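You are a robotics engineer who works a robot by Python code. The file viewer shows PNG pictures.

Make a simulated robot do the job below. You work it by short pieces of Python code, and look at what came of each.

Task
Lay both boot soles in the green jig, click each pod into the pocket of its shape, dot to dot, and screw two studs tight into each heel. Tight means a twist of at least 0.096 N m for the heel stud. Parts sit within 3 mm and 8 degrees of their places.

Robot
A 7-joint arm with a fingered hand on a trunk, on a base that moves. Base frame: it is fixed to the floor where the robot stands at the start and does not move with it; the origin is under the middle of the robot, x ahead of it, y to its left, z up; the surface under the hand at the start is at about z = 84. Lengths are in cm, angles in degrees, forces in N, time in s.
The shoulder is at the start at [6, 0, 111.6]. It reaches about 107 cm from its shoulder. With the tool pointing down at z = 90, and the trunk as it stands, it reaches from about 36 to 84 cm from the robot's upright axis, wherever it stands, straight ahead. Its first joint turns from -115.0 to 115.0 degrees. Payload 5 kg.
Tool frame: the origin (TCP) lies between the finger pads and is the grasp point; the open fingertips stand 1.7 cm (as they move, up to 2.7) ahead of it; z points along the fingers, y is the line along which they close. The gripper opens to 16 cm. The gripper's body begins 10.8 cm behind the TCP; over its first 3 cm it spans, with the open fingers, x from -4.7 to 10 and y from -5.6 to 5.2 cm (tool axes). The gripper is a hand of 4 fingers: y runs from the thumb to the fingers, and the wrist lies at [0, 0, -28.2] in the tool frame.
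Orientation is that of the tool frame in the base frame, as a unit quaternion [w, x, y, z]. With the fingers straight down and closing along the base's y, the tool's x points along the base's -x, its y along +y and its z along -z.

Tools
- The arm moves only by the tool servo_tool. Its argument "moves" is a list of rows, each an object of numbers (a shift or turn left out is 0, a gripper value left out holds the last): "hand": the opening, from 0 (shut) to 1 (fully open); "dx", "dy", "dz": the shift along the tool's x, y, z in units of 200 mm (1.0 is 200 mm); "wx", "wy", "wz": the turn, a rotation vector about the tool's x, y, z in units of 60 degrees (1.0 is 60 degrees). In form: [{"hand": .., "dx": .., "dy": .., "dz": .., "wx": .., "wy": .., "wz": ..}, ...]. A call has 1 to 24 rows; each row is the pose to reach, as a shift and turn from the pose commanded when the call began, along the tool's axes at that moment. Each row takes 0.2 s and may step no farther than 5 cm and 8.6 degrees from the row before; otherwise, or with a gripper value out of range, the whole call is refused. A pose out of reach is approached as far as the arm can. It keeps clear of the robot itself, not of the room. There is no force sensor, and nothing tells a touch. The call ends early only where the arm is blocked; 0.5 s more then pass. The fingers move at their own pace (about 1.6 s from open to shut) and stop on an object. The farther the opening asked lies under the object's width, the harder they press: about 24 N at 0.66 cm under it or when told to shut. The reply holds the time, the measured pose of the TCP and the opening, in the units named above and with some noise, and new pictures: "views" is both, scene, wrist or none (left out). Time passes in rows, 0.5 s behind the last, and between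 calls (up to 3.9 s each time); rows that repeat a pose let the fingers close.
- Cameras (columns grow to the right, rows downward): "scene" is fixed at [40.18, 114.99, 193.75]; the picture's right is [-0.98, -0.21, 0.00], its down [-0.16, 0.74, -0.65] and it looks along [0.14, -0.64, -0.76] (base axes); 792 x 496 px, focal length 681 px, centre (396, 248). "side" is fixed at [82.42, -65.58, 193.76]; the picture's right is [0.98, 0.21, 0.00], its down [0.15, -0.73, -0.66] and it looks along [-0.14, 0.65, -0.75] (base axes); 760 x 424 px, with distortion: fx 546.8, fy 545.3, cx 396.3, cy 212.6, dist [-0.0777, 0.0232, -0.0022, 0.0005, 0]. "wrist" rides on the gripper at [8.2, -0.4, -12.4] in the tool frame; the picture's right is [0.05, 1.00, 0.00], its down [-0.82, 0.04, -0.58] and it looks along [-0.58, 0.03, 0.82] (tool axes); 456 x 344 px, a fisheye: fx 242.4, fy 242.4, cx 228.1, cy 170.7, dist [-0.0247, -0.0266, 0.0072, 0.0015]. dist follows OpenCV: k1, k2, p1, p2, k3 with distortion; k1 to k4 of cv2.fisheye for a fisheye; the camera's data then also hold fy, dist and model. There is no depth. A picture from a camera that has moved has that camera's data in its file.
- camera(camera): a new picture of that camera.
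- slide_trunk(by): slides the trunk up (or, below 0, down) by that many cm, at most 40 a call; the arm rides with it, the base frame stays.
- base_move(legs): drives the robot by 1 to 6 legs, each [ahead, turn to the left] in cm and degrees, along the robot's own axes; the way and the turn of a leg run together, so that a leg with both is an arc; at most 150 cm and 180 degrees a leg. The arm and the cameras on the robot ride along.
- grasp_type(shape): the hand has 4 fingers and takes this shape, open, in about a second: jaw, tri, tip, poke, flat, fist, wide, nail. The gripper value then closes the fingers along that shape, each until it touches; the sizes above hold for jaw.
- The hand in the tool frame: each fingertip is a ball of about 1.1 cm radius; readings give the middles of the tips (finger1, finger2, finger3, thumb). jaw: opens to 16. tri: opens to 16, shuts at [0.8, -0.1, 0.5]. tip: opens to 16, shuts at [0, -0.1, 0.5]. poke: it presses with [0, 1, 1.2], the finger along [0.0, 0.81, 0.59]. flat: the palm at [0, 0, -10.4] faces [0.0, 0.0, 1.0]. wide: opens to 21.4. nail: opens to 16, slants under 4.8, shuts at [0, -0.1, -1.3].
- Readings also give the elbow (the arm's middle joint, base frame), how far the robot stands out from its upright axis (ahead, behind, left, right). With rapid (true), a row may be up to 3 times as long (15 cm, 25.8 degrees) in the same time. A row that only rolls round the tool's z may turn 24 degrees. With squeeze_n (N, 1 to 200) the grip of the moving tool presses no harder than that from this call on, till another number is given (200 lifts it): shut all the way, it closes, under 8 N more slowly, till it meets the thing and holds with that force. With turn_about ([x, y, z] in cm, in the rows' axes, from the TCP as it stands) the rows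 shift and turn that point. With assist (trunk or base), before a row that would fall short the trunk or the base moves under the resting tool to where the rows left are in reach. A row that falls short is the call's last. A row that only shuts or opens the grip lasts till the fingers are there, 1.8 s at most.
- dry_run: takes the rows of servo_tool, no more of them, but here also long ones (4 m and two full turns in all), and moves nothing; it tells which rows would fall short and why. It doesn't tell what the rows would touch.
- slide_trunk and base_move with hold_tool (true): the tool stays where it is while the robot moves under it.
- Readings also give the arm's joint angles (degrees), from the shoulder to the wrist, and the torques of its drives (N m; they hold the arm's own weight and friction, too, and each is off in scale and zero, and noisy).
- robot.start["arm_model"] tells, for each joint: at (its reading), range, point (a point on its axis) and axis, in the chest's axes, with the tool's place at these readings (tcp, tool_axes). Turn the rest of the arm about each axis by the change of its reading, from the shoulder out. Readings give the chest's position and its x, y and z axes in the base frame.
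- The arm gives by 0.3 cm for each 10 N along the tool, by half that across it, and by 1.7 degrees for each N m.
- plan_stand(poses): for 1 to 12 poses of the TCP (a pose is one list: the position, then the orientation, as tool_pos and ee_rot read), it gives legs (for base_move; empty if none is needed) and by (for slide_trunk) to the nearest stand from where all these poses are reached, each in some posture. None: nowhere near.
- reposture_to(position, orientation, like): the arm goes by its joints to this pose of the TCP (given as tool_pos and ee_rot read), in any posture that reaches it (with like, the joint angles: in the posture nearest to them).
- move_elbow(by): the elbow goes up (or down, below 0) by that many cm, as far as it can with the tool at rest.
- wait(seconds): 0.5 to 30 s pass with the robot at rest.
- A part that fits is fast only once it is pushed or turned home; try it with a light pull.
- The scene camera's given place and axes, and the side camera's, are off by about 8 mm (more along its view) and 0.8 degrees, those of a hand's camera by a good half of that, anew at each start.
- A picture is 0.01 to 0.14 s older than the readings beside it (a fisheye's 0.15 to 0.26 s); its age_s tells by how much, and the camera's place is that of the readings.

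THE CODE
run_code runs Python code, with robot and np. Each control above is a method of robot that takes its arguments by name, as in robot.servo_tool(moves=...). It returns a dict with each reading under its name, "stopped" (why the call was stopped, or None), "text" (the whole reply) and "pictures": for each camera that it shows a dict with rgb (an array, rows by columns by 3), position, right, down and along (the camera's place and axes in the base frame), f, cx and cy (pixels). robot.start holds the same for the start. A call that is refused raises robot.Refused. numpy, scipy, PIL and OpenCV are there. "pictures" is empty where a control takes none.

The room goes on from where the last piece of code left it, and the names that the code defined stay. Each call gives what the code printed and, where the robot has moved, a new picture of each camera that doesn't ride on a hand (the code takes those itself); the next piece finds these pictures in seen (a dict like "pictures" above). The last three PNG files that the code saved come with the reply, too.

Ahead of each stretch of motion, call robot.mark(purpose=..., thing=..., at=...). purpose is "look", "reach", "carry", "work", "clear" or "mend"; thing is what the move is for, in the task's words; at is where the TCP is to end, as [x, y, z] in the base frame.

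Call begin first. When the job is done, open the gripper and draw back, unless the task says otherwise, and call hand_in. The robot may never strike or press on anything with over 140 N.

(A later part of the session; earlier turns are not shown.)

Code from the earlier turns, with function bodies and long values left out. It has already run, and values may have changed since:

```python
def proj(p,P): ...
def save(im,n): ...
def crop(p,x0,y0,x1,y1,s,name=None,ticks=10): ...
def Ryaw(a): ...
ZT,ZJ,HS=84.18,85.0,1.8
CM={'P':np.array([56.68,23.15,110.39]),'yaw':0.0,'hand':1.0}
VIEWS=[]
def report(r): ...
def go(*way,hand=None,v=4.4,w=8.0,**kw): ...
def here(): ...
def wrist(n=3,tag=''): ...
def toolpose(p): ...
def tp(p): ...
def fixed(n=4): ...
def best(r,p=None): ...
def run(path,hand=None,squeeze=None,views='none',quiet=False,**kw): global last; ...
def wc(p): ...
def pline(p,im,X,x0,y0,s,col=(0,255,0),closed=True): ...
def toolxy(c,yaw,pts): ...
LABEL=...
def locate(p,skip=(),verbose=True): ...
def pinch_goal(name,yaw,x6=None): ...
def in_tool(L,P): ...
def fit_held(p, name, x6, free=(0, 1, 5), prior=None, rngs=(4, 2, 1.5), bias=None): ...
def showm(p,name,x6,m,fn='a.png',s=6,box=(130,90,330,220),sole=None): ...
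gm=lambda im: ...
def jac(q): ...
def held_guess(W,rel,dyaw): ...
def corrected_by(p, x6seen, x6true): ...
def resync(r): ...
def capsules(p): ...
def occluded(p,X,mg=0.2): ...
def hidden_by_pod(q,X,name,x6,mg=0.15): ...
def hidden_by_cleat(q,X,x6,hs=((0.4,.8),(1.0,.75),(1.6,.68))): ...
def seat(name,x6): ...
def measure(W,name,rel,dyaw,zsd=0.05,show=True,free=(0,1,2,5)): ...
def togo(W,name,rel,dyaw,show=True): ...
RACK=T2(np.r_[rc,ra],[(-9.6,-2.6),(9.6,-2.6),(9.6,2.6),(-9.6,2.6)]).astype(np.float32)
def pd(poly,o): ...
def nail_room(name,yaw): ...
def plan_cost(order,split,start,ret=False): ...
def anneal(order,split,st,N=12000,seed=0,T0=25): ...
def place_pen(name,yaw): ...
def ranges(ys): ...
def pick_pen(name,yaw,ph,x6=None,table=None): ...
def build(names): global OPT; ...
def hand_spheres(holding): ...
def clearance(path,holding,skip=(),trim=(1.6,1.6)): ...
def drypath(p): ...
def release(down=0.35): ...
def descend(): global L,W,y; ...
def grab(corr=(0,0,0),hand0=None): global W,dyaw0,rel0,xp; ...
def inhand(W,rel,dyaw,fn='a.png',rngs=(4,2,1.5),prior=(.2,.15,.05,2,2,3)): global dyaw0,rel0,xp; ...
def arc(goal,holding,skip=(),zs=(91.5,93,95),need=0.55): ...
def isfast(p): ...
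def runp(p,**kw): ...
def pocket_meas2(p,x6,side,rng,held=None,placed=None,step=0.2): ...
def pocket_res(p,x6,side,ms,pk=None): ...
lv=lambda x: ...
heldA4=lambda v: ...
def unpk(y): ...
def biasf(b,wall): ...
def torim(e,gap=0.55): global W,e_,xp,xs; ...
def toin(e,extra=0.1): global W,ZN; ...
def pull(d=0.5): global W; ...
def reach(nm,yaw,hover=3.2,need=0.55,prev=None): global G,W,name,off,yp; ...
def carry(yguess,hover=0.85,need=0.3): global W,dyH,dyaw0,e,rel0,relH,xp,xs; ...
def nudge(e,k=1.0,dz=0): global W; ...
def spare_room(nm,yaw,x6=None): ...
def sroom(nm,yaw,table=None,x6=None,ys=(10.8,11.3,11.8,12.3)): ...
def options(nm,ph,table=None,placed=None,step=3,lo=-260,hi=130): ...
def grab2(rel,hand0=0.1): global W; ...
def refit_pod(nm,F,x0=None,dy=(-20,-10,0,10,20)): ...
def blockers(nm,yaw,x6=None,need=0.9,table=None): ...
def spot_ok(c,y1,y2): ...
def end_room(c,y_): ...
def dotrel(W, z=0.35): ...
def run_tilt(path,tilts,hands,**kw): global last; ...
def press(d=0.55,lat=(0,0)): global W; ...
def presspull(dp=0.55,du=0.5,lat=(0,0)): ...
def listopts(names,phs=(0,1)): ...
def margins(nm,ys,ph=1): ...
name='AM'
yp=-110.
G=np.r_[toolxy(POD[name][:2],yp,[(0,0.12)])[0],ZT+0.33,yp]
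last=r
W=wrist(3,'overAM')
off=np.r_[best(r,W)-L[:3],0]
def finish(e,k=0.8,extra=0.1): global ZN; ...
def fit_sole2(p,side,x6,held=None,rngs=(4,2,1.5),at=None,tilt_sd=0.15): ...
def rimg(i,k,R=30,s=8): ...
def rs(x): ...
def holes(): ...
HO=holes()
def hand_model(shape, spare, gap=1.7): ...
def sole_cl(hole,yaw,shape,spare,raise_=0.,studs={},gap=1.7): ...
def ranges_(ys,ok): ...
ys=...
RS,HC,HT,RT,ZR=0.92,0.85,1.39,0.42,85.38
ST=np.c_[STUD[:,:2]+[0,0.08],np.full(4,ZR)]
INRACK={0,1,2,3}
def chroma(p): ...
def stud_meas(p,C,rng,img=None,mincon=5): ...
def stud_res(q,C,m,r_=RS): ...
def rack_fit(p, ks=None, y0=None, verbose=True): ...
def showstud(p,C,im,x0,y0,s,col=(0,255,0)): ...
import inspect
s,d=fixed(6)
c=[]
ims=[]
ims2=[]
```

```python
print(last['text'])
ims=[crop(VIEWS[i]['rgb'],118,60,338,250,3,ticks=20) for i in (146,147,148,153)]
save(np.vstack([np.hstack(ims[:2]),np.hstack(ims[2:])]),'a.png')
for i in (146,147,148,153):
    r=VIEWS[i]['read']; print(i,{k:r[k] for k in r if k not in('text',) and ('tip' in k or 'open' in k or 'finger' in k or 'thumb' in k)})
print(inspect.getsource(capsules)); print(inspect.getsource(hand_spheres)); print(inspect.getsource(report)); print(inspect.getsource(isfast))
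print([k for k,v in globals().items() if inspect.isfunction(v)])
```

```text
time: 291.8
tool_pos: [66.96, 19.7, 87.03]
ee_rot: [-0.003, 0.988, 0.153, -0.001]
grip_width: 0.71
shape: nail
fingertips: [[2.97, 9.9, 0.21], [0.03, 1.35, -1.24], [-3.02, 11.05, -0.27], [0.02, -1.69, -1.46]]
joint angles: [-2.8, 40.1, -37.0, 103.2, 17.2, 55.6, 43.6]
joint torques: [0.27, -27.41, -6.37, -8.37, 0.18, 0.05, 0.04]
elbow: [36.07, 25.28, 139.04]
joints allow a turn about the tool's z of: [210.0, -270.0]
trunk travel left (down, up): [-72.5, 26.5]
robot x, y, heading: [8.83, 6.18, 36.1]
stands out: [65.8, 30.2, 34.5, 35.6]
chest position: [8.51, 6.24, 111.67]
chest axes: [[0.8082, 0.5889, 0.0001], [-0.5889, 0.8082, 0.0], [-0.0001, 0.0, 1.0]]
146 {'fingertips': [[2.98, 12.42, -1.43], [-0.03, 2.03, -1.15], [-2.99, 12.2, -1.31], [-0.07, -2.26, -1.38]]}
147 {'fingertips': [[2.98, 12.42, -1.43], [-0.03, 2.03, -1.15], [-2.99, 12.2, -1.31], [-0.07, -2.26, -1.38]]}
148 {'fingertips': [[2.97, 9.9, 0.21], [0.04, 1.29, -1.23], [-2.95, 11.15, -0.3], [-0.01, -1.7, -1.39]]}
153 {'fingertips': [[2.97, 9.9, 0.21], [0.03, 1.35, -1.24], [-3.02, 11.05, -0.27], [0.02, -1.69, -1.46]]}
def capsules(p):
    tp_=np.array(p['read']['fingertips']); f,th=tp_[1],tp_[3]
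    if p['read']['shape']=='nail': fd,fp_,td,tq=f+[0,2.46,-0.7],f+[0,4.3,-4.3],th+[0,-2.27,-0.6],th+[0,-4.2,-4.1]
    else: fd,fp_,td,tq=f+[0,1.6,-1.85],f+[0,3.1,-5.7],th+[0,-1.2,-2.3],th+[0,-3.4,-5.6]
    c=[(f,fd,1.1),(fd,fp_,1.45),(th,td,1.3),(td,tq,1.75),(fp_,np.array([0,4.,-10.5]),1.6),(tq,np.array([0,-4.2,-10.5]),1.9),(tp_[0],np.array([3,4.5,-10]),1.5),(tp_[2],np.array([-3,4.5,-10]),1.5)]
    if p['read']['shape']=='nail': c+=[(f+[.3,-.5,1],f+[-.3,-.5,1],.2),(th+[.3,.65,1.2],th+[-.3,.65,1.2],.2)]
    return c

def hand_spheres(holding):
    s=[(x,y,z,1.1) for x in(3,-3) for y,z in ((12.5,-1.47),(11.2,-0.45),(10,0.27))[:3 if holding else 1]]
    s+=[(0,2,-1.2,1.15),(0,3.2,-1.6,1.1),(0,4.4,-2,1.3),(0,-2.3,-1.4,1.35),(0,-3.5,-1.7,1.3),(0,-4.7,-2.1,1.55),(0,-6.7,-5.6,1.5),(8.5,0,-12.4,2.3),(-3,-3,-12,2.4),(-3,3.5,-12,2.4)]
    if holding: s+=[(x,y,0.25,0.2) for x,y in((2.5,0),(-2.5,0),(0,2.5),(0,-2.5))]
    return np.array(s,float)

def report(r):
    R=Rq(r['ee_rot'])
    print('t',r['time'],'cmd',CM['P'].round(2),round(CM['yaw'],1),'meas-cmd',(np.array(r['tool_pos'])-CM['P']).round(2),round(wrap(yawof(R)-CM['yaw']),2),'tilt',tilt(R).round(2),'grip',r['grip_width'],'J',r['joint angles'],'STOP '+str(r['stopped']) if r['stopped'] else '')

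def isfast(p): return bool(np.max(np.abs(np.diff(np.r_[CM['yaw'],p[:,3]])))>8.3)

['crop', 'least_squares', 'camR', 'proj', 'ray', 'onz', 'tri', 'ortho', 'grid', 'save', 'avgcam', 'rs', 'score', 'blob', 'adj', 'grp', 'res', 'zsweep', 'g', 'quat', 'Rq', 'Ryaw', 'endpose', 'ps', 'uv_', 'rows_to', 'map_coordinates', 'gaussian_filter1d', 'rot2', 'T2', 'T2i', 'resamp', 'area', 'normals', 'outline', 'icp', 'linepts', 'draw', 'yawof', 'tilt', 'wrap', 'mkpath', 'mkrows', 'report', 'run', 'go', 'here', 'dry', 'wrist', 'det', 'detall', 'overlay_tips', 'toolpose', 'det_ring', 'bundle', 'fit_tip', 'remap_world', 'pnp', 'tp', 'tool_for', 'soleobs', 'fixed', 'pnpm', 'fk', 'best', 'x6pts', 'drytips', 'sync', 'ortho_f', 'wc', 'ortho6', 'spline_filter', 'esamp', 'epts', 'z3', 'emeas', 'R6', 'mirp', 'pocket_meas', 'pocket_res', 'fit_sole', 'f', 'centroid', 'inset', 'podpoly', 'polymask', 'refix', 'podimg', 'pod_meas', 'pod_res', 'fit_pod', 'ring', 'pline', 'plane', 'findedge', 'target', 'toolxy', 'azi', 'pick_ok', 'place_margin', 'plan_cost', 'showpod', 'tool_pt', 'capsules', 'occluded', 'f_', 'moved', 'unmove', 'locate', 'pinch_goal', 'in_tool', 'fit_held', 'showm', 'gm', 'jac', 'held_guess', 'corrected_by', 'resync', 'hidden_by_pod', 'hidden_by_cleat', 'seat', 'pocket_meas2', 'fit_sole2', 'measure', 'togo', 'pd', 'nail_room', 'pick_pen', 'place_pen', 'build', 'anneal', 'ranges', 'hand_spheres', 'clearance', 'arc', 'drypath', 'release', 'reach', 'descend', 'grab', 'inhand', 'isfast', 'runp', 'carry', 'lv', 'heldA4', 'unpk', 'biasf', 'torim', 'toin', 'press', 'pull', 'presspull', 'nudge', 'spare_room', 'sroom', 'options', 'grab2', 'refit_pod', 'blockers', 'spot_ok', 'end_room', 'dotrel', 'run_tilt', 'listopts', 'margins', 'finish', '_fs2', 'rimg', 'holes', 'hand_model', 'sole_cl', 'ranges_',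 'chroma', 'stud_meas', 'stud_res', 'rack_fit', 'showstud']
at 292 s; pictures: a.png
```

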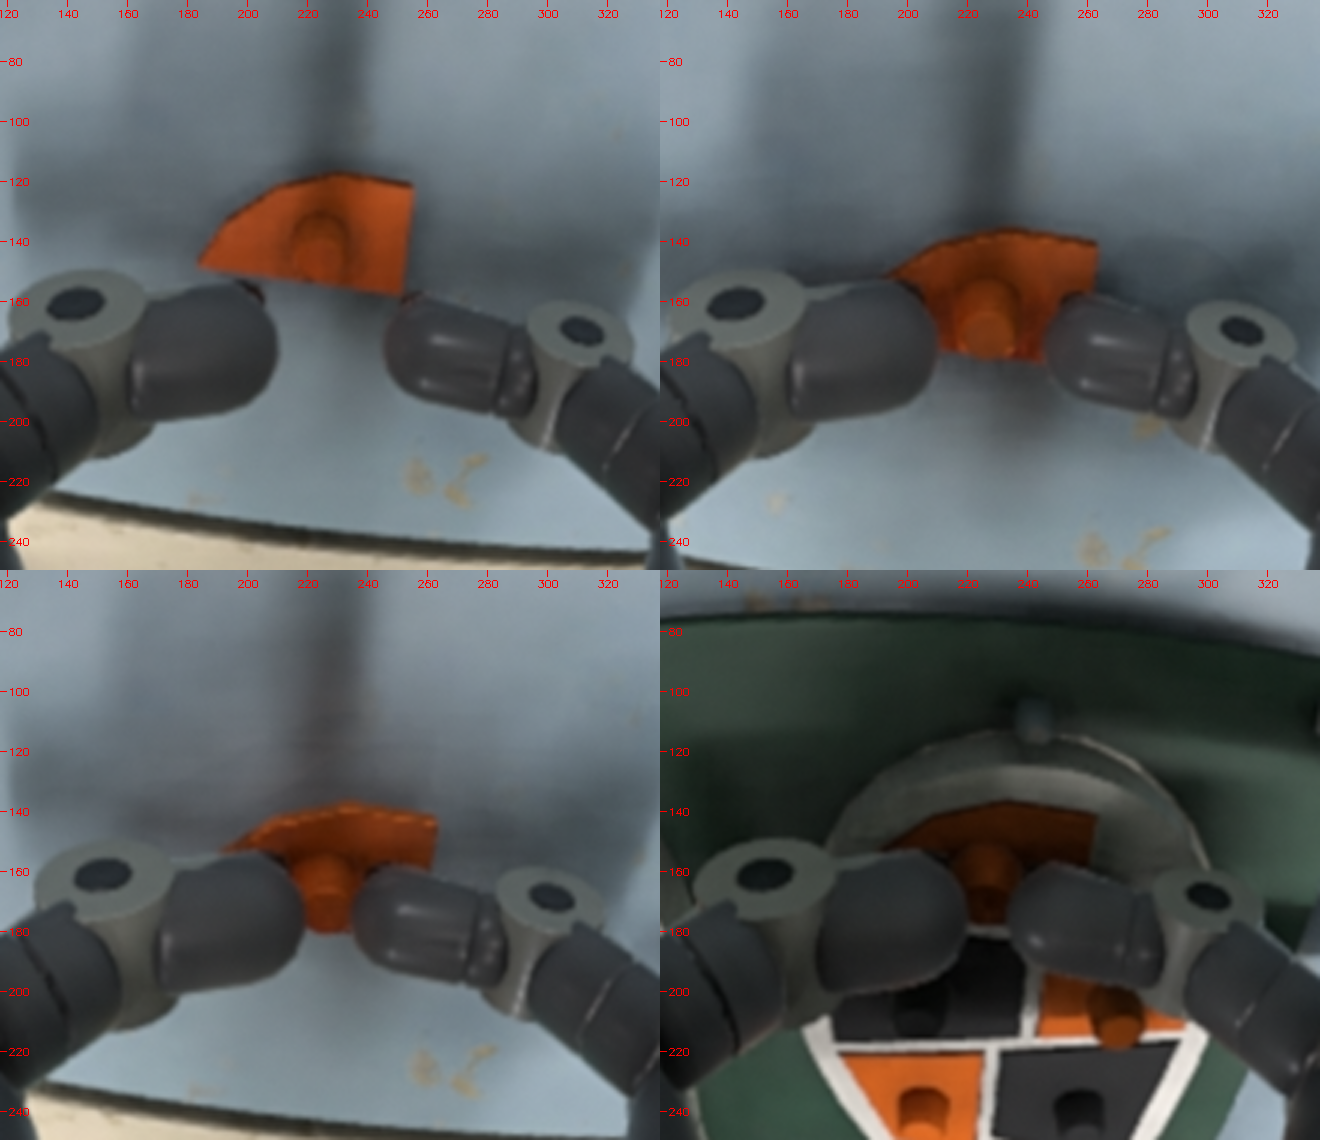

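```python
for k in range(4): LABEL[f'S{k}']='heel stud'
OS=0.175
def reach_stud(k,yaw,zh=88.3,skip=(),need=0.55):
    global name,yp,W,G,off,ys
    G=np.r_[toolxy(ST[k][:2],yaw,[(0,0.12)])[0],ZR,yaw]
    p,cl=arc(np.r_[G[:2],zh,yaw],False,skip=skip,need=need)
    assert cl[0]>0.3 and drypath(p)
    name,yp=f'S{k}',yaw
    robot.mark(purpose='reach',thing=LABEL[name],at=list(G[:3]))
    hs=np.linspace(CM['hand'],OS,len(p)+1)[1:]; hs[:3]=CM['hand']; hs[3:]=OS
    r=runp(p,hand=hs); W=wrist(4,'over'+name)
    ys,ms=rack_fit(W)
    im=crop(gm(W['rgb']),0,0,456,344,3,ticks=20)
    for j in INRACK: showstud(wc(W),ST[j]+ys,im,0,0,3)
    save(im,'b.png')
    print('stud in tool',in_tool(tp(W),ST[k]+ys).round(2),'tp',tp(W).round(2),'best',best(r,W).round(2),r['fingertips'])
release(0.4)
reach_stud(0,-125.,skip=['BT'])
```

```text
path rows 9 clearance (1.25, 'B4', [67.0, 19.7, 86.5, -162.4])
t 295.7 cmd [72.14 36.54 88.3 ] -125.0 meas-cmd [0.12 0.09 0.07] 0.03 tilt [ 0.   -0.26] grip 2.6 J [-5.4, 48.5, -26.7, 79.7, 4.9, 67.3, 26.5] 
rack [(0, 60, 0.37), (1, 60, 0.48), (2, 60, 0.23), (3, 60, 0.27)] [-0.26  0.17 -0.27  0.11] sd [0.01 0.01 0.02]
stud in tool [-0.1  -0.27  3.15] tp [  72.06   36.71   88.25 -125.08] best [72.2  36.65 88.31] [[3.05, 12.2, -1.17], [-0.03, 2.47, -1.15], [-3.01, 12.17, -1.25], [0.01, -2.57, -1.45]]
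at 296 s; pictures: scene, side, b.png
```

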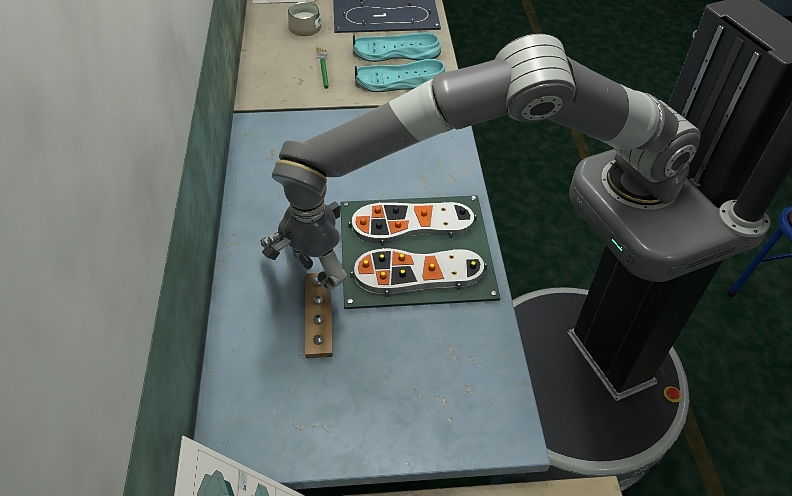

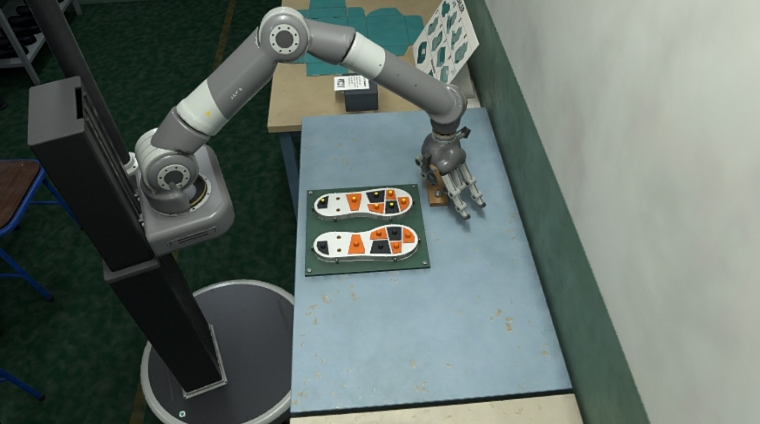

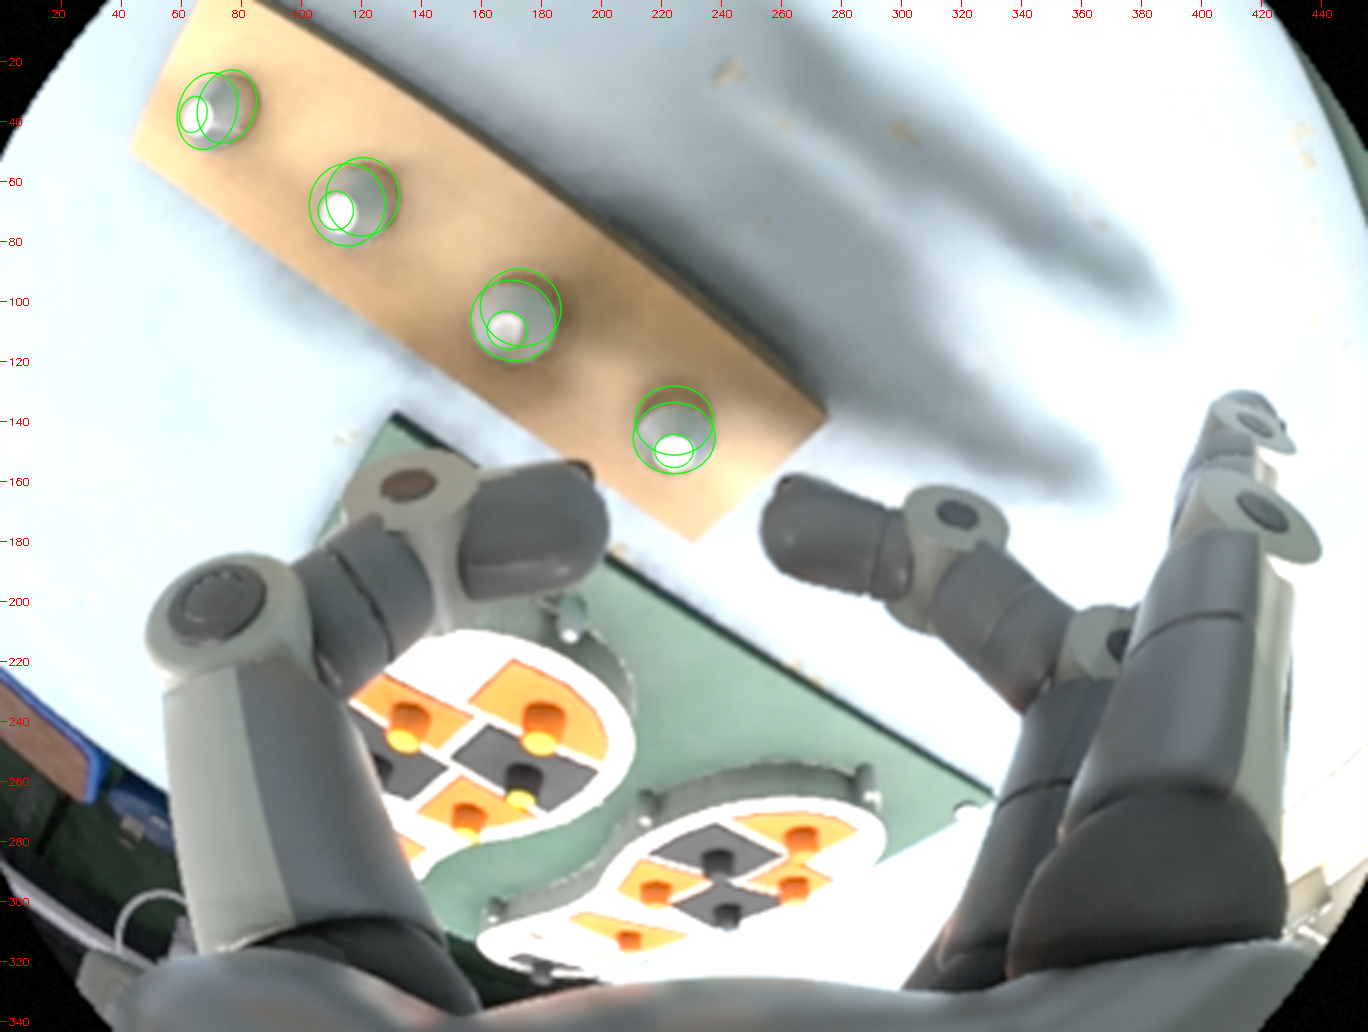

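```python
ims=[]
for i,box in ((91,(200,195,330,285)),(98,(190,235,320,325))):
    p=VIEWS[i]; q=wc(p); im=crop(p['rgb'],*box,8,ticks=10); raw=im.copy()
    for z,col in((ZT,(255,0,0)),(ZR,(0,255,0))):
        R4=np.vstack([RACK,RACK[:1]]); pts=np.vstack([np.linspace(a,b,20) for a,b in zip(R4[:-1],R4[1:])])
        pline(q,im,np.c_[pts,np.full(len(pts),z)],box[0],box[1],8,col)
    ims.append(im)
save(np.vstack(ims),'a.png')
q=wc(W); im=crop(W['rgb'],30,0,290,190,5,ticks=10)
for z,col in((ZT,(255,0,0)),(ZR,(0,255,0))):
    pline(q,im,np.c_[pts+ys[:2],np.full(len(pts),z)],30,0,5,col)
save(im,'b.png')
```

```text
at 296 s; pictures: a.png, b.png
```

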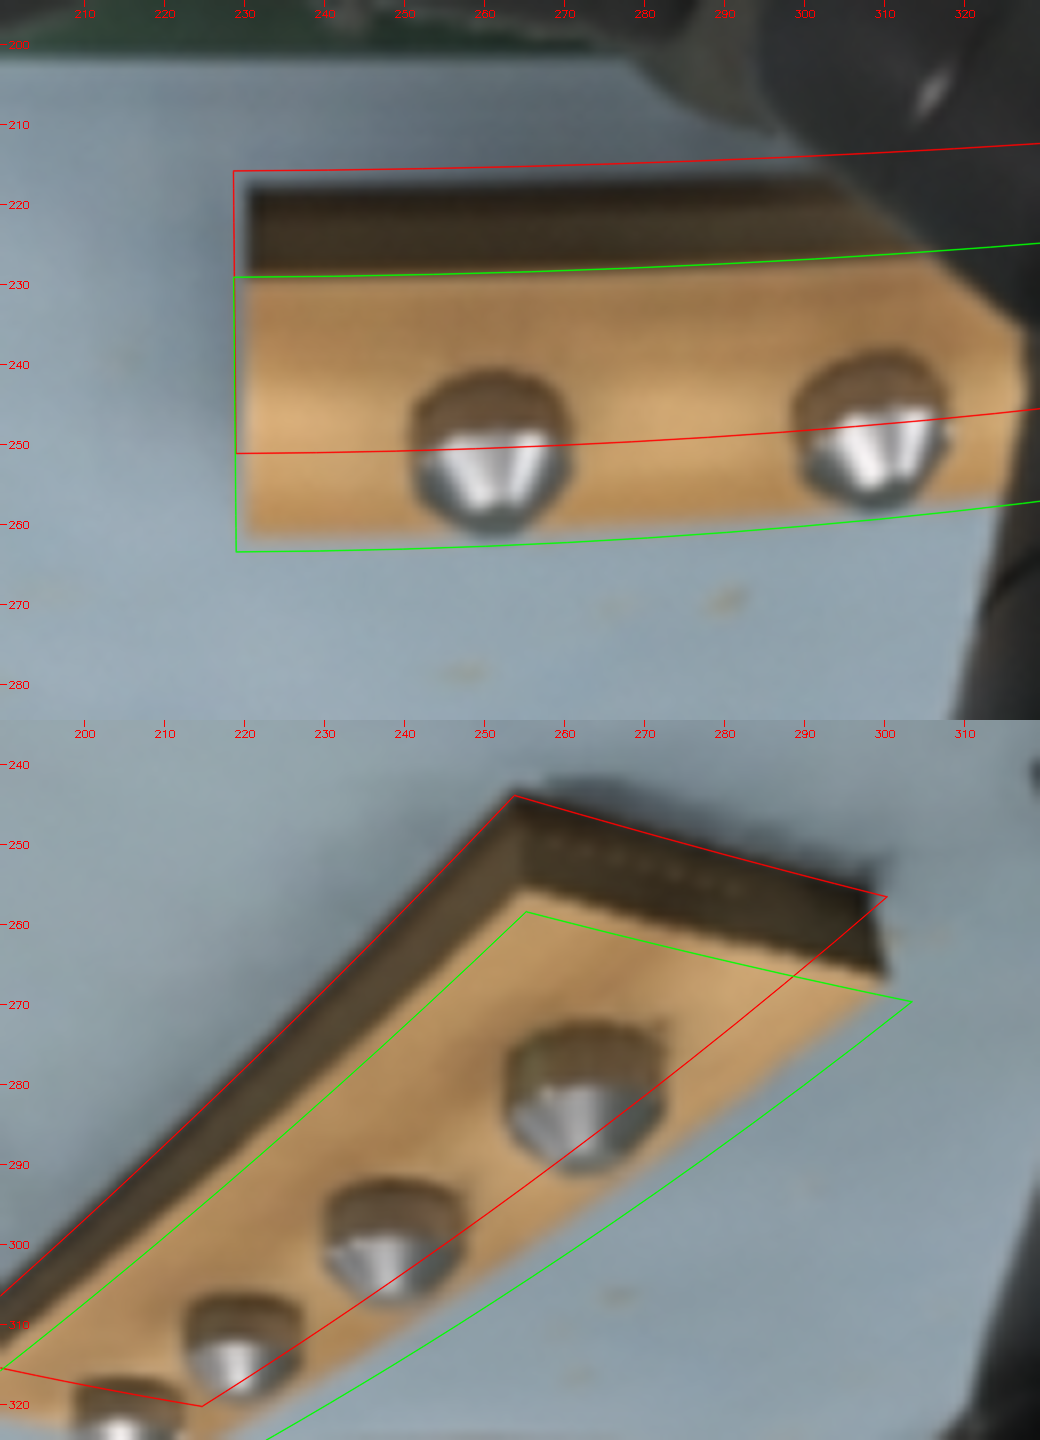

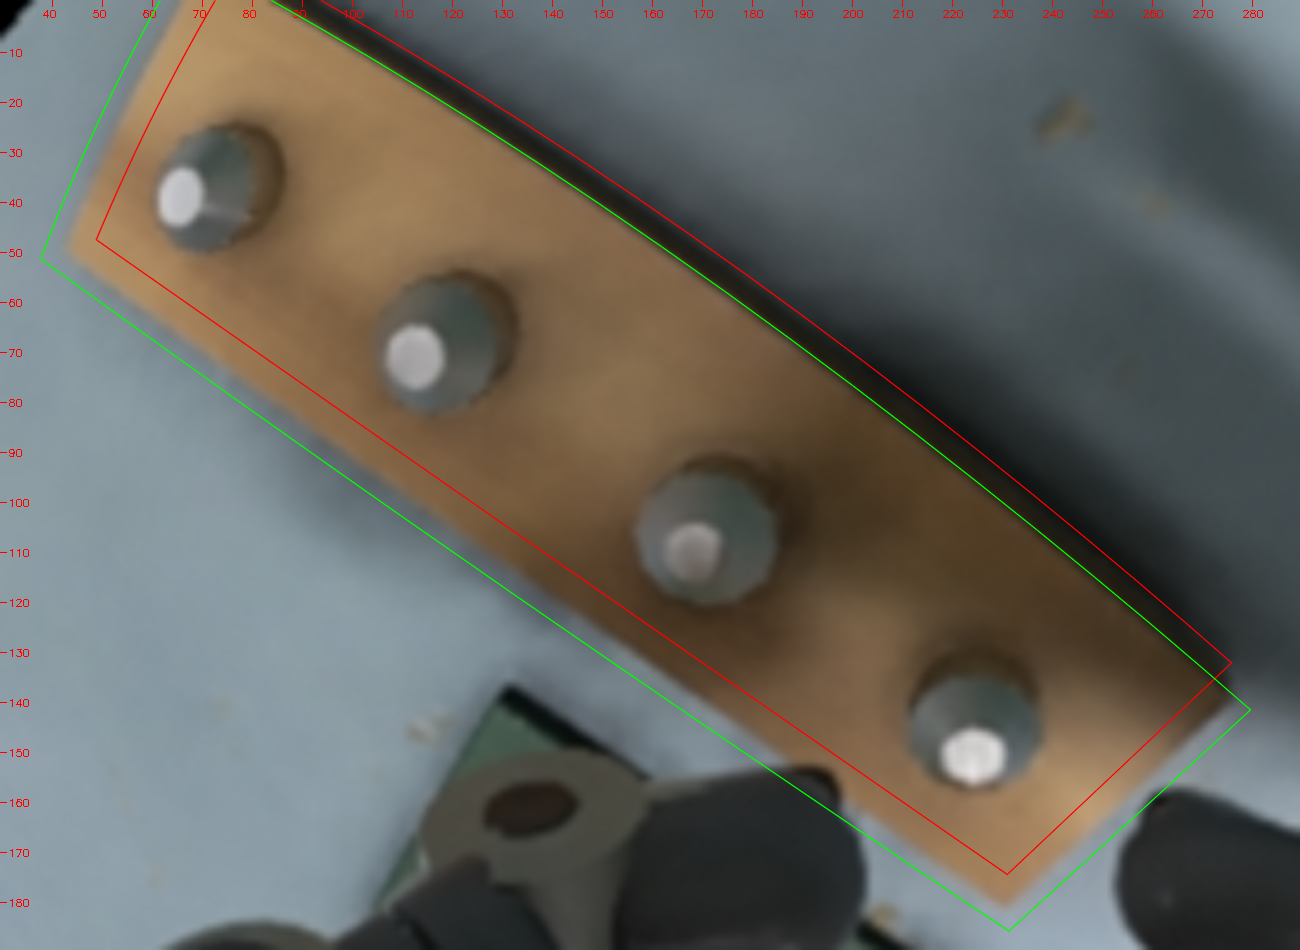

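```python
ZR=85.11; ST[:,2]=ZR
ST[:,:2]+=ys[:2]+(best(last,W)-toolpose(W)[0])[:2]*0.5; ys=ys*[0,0,0]
print(ST)
def see_stud(k,y0=None):
    global ys
    ys,ms=rack_fit(W,y0=y0); rel=in_tool(tp(W),ST[k]+ys)
    x0,y0_,s=150,115,7; im=crop(gm(W['rgb']),x0,y0_,310,210,s,ticks=10); raw=im.copy(); showstud(wc(W),ST[k]+ys,im,x0,y0_,s); save(np.vstack([raw,im]),'a.png')
    print('stud in tool',rel.round(2),'track',(best(last,W)-CM['P']).round(2),'J2',last['joint torques'][1],last['fingertips'][1],last['fingertips'][3]); return rel
rel=see_stud(0)
def down_stud(k,rel,gap=0.15):
    global W
    t=np.r_[best(last,W)+Ryaw(CM['yaw'])@[rel[0],rel[1]+0.08,rel[2]-gap],CM['yaw']]
    t[:2]-=0.5*(best(last,W)-CM['P'])[:2]
    go(t+[0,0,1.2,0],t,v=1.1); W=wrist(4,'at'+name); return see_stud(k,ys)
rel=down_stud(0,rel)
```

```text
[[71.85 36.75 85.11]
 [70.56 41.02 85.11]
 [69.23 45.36 85.11]
 [67.92 49.69 85.11]]
rack [(0, 60, 0.38), (1, 60, 0.48), (2, 60, 0.23), (3, 60, 0.27)] [-0.07  0.03 -0.01  0.1 ] sd [0.01 0.01 0.02]
stud in tool [-0.11 -0.27  3.15] track [0.06 0.1  0.01] J2 -33.8 [-0.03, 2.47, -1.15] [0.01, -2.57, -1.45]
t 296.9 cmd [71.95 36.62 85.31] -125.0 meas-cmd [ 0.14  0.   -0.02] 0.03 tilt [ 0.   -0.26] grip 2.6 J [-5.1, 50.4, -25.8, 81.0, 7.1, 63.4, 27.2] 
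rack [(0, 54, 0.59), (1, 60, 0.51), (2, 60, 0.33), (3, 60, 0.47)] [0.   0.06 0.2  0.1 ] sd [0.01 0.01 0.02]
stud in tool [ 0.11 -0.04  0.09] track [ 0.01 -0.    0.02] J2 -34.09 [-0.03, 2.47, -1.15] [0.01, -2.57, -1.45]
at 297 s; pictures: scene, side, a.png
```

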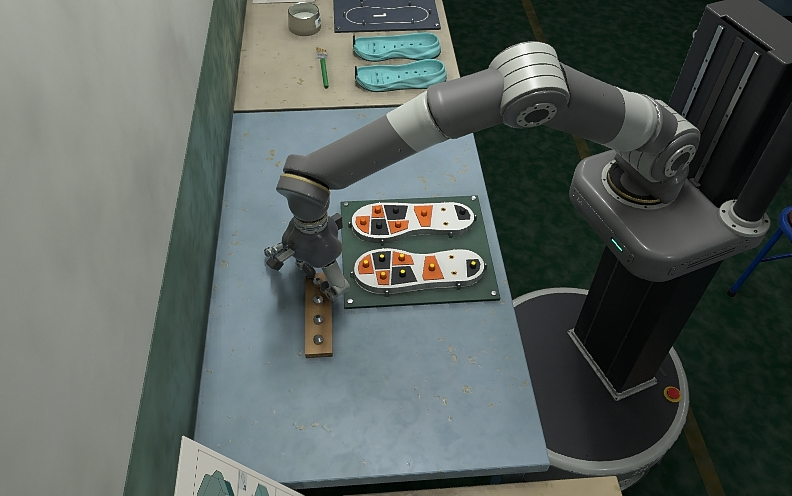

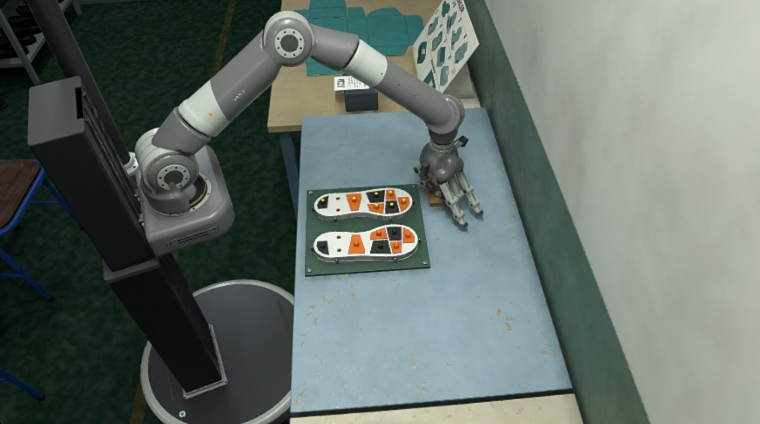

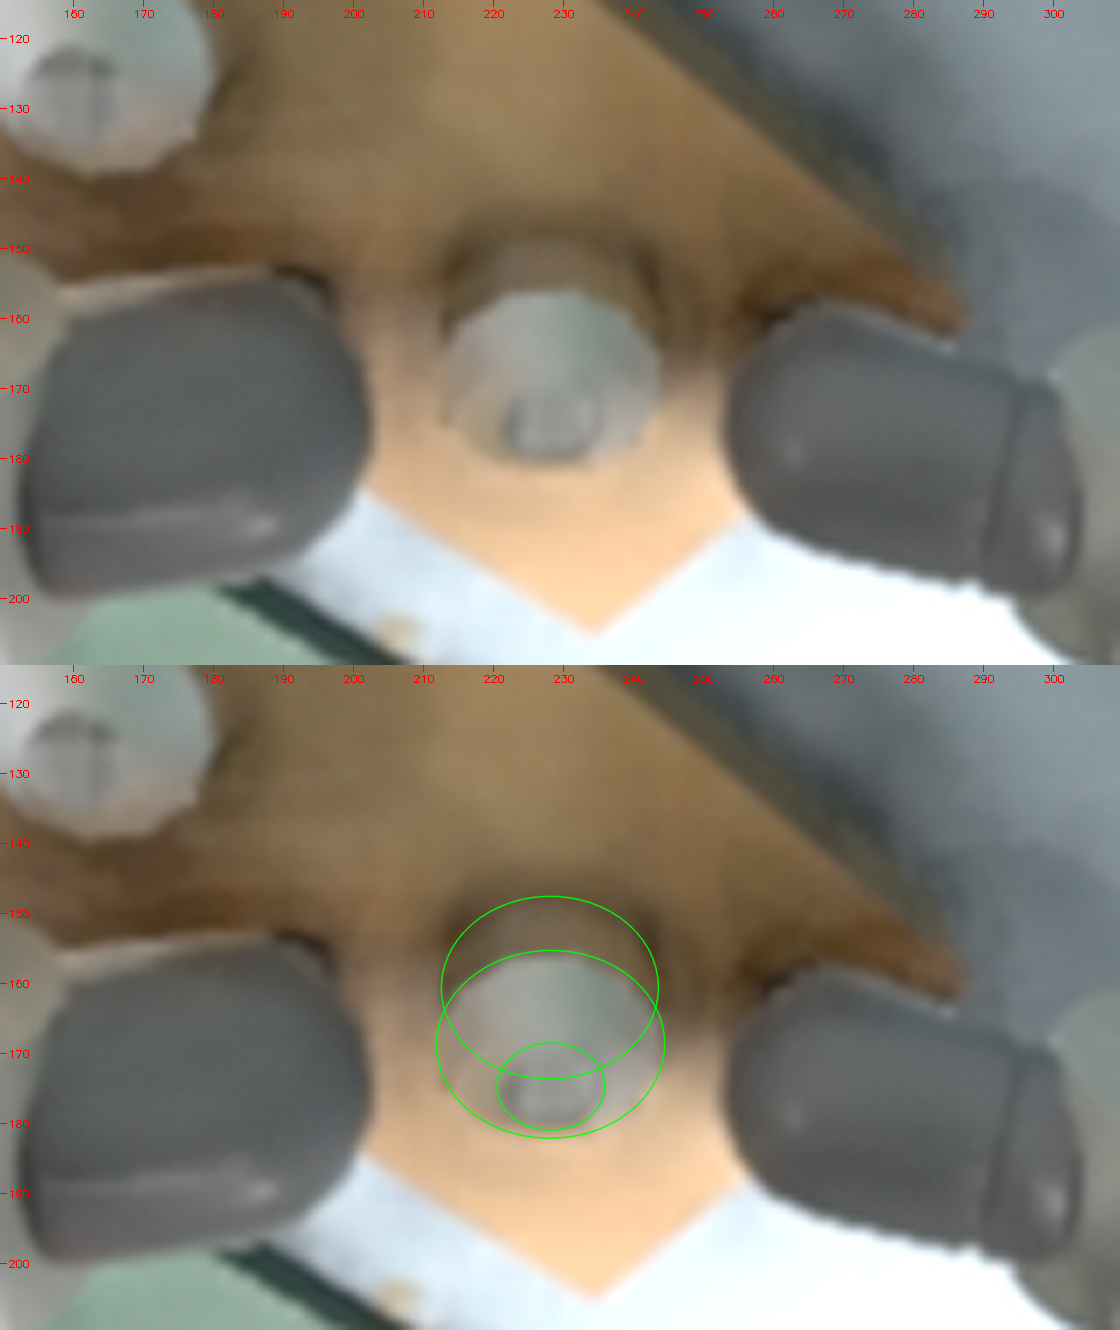

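```python
robot.mark(purpose='carry',thing='heel stud',at=list(HO['Bl']+[0,0,0.5]))
h=here(); t=h+np.r_[Ryaw(h[3])@[0.05,0.03,0.31],0]
r=run([t,t,t],hand=[OS,0,0],squeeze=5); print(r['fingertips'],r['joint torques'])
W=wrist(3,'grip'+name); rel=see_stud(0,ys)
```

```text
t 298.0 cmd [72.   36.64 85.  ] -125.0 meas-cmd [ 0.07 -0.08  0.27] 0.03 tilt [ 0.11 -0.2 ] grip 1.57 J [-5.1, 50.5, -25.8, 80.9, 7.2, 63.2, 27.2] 
[[2.95, 12.08, -1.16], [0.02, 1.76, -1.25], [-3.03, 12.11, -1.2], [-0.01, -2.03, -1.43]] [0.38, -29.76, -3.92, -7.73, 0.29, 0.03, 0.11]
rack [(0, 31, 0.57), (1, 58, 0.63), (2, 60, 0.42), (3, 60, 0.49)] [-0.07 -0.07  0.22  0.04] sd [0.02 0.01 0.02]
stud in tool [ 0.06 -0.11 -0.03] track [-0.02 -0.08  0.29] J2 -29.76 [0.02, 1.76, -1.25] [-0.01, -2.03, -1.43]
at 298 s; pictures: scene, side, a.png
```

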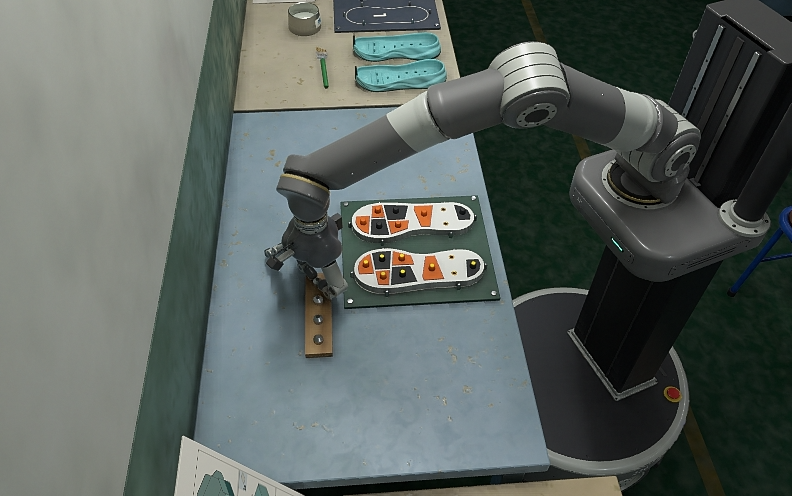

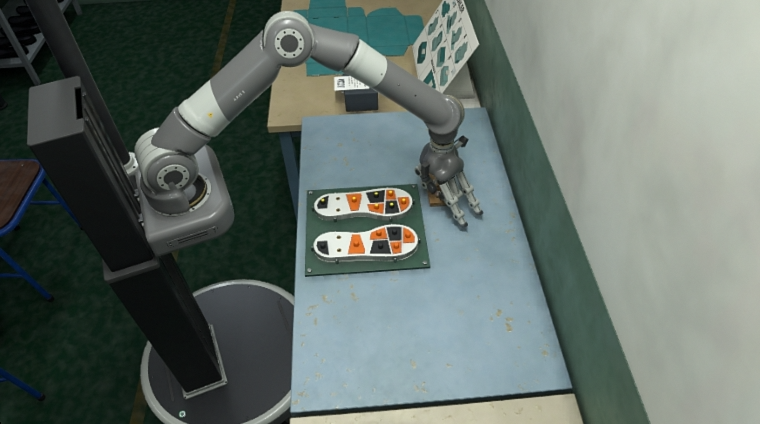

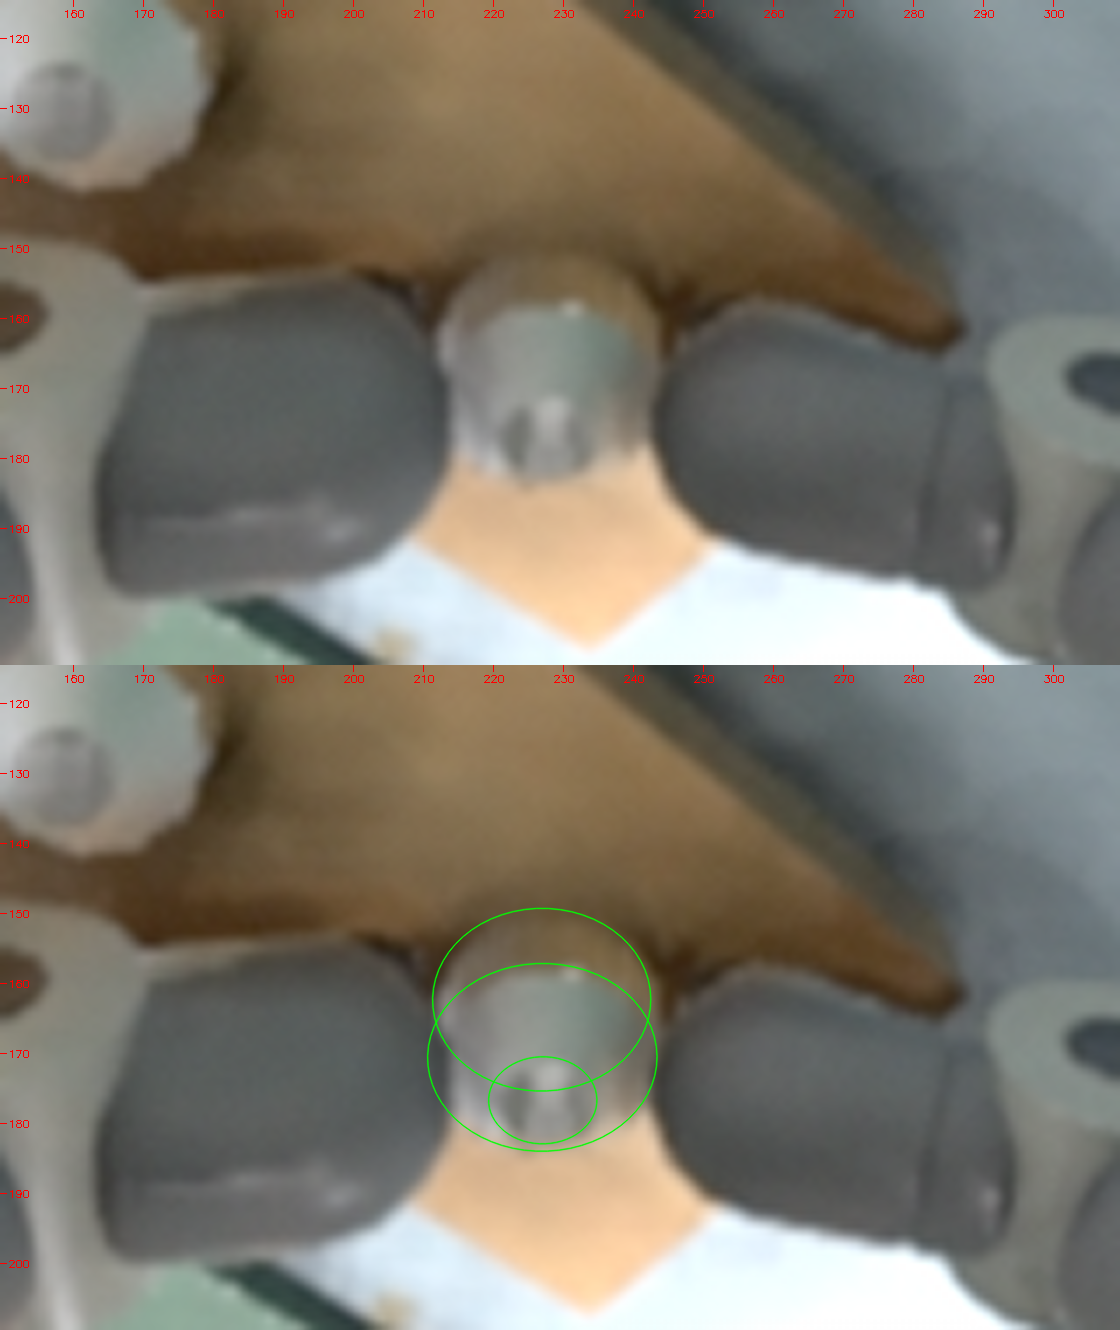

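```python
Wg=W
h=here(); r=run([h+[0,0,0.3,0],h+[0,0,0.6,0],h+[0,0,0.9,0]]); print(r['fingertips'],r['joint torques'])
W=wrist(3,'lift'+name)
save(np.vstack([crop(gm(p['rgb']),150,115,310,210,7,ticks=10) for p in (Wg,W)]),'a.png')
```

```text
t 299.1 cmd [72.   36.64 85.9 ] -125.0 meas-cmd [ 0.04 -0.07 -0.  ] 0.03 tilt [ 0.11 -0.2 ] grip 1.38 J [-5.2, 49.9, -25.9, 80.8, 6.7, 64.1, 27.1] 
[[2.99, 10.69, -0.04], [0.03, 1.67, -1.24], [-3.06, 10.67, -0.2], [-0.01, -2.03, -1.43]] [1.07, -33.61, -4.78, -9.68, 0.18, 0.09, 0.08]
at 299 s; pictures: scene, side, a.png
```

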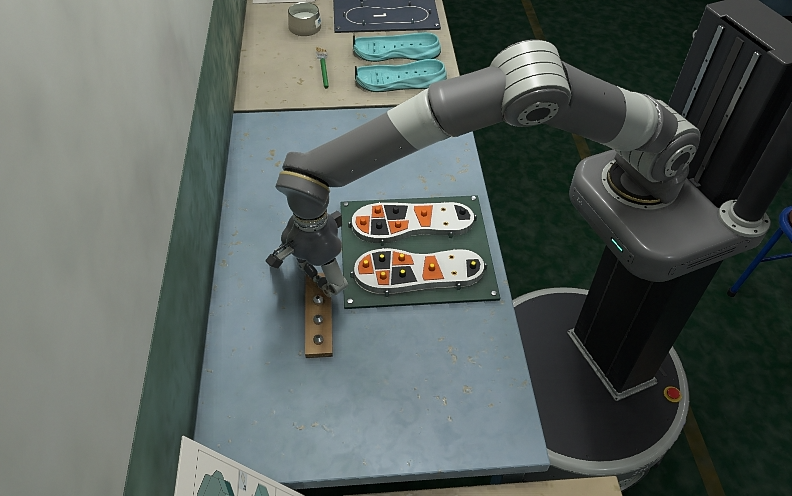

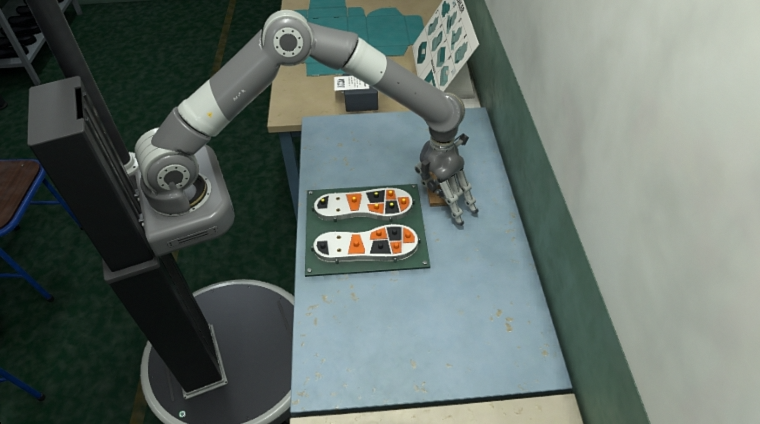

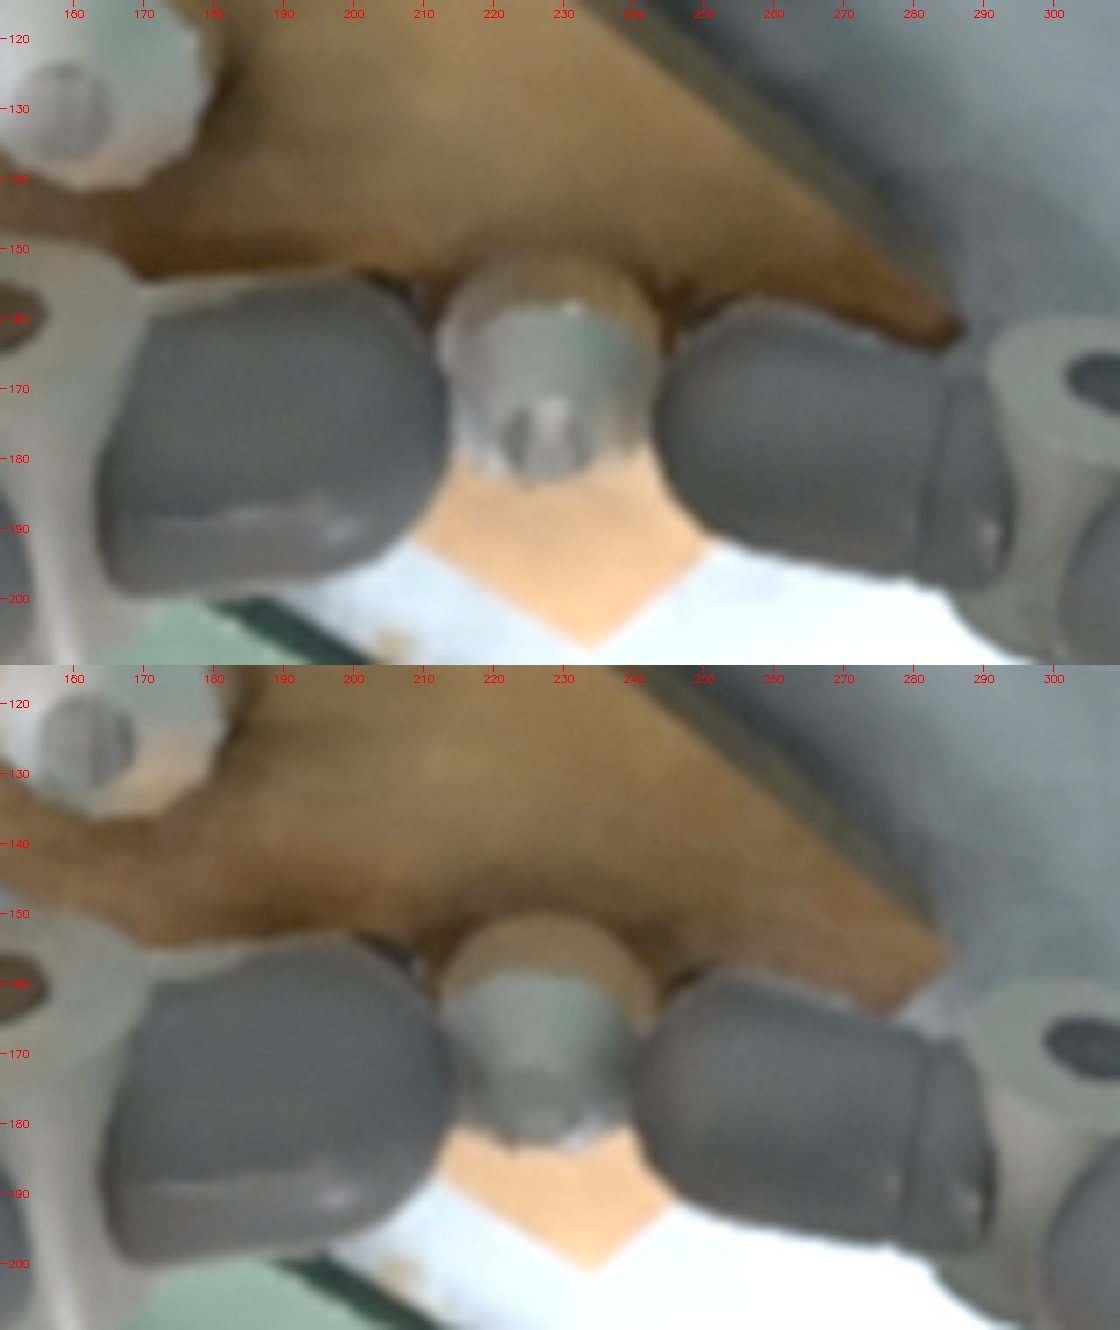

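```python
W1=W
r=robot.wait(seconds=1.5); print(r['time'],r['grip_width'],r['fingertips'])
W=wrist(4,'lift2'+name)
save(np.vstack([crop(gm(p['rgb']),180,135,280,195,10,ticks=10) for p in (W1,W)]),'a.png')
```

```text
300.6 1.05 [[3.03, 11.0, -0.22], [0.02, 1.53, -1.12], [-3.0, 9.97, 0.23], [0.02, -1.85, -1.4]]
at 301 s; pictures: scene, side, a.png
```

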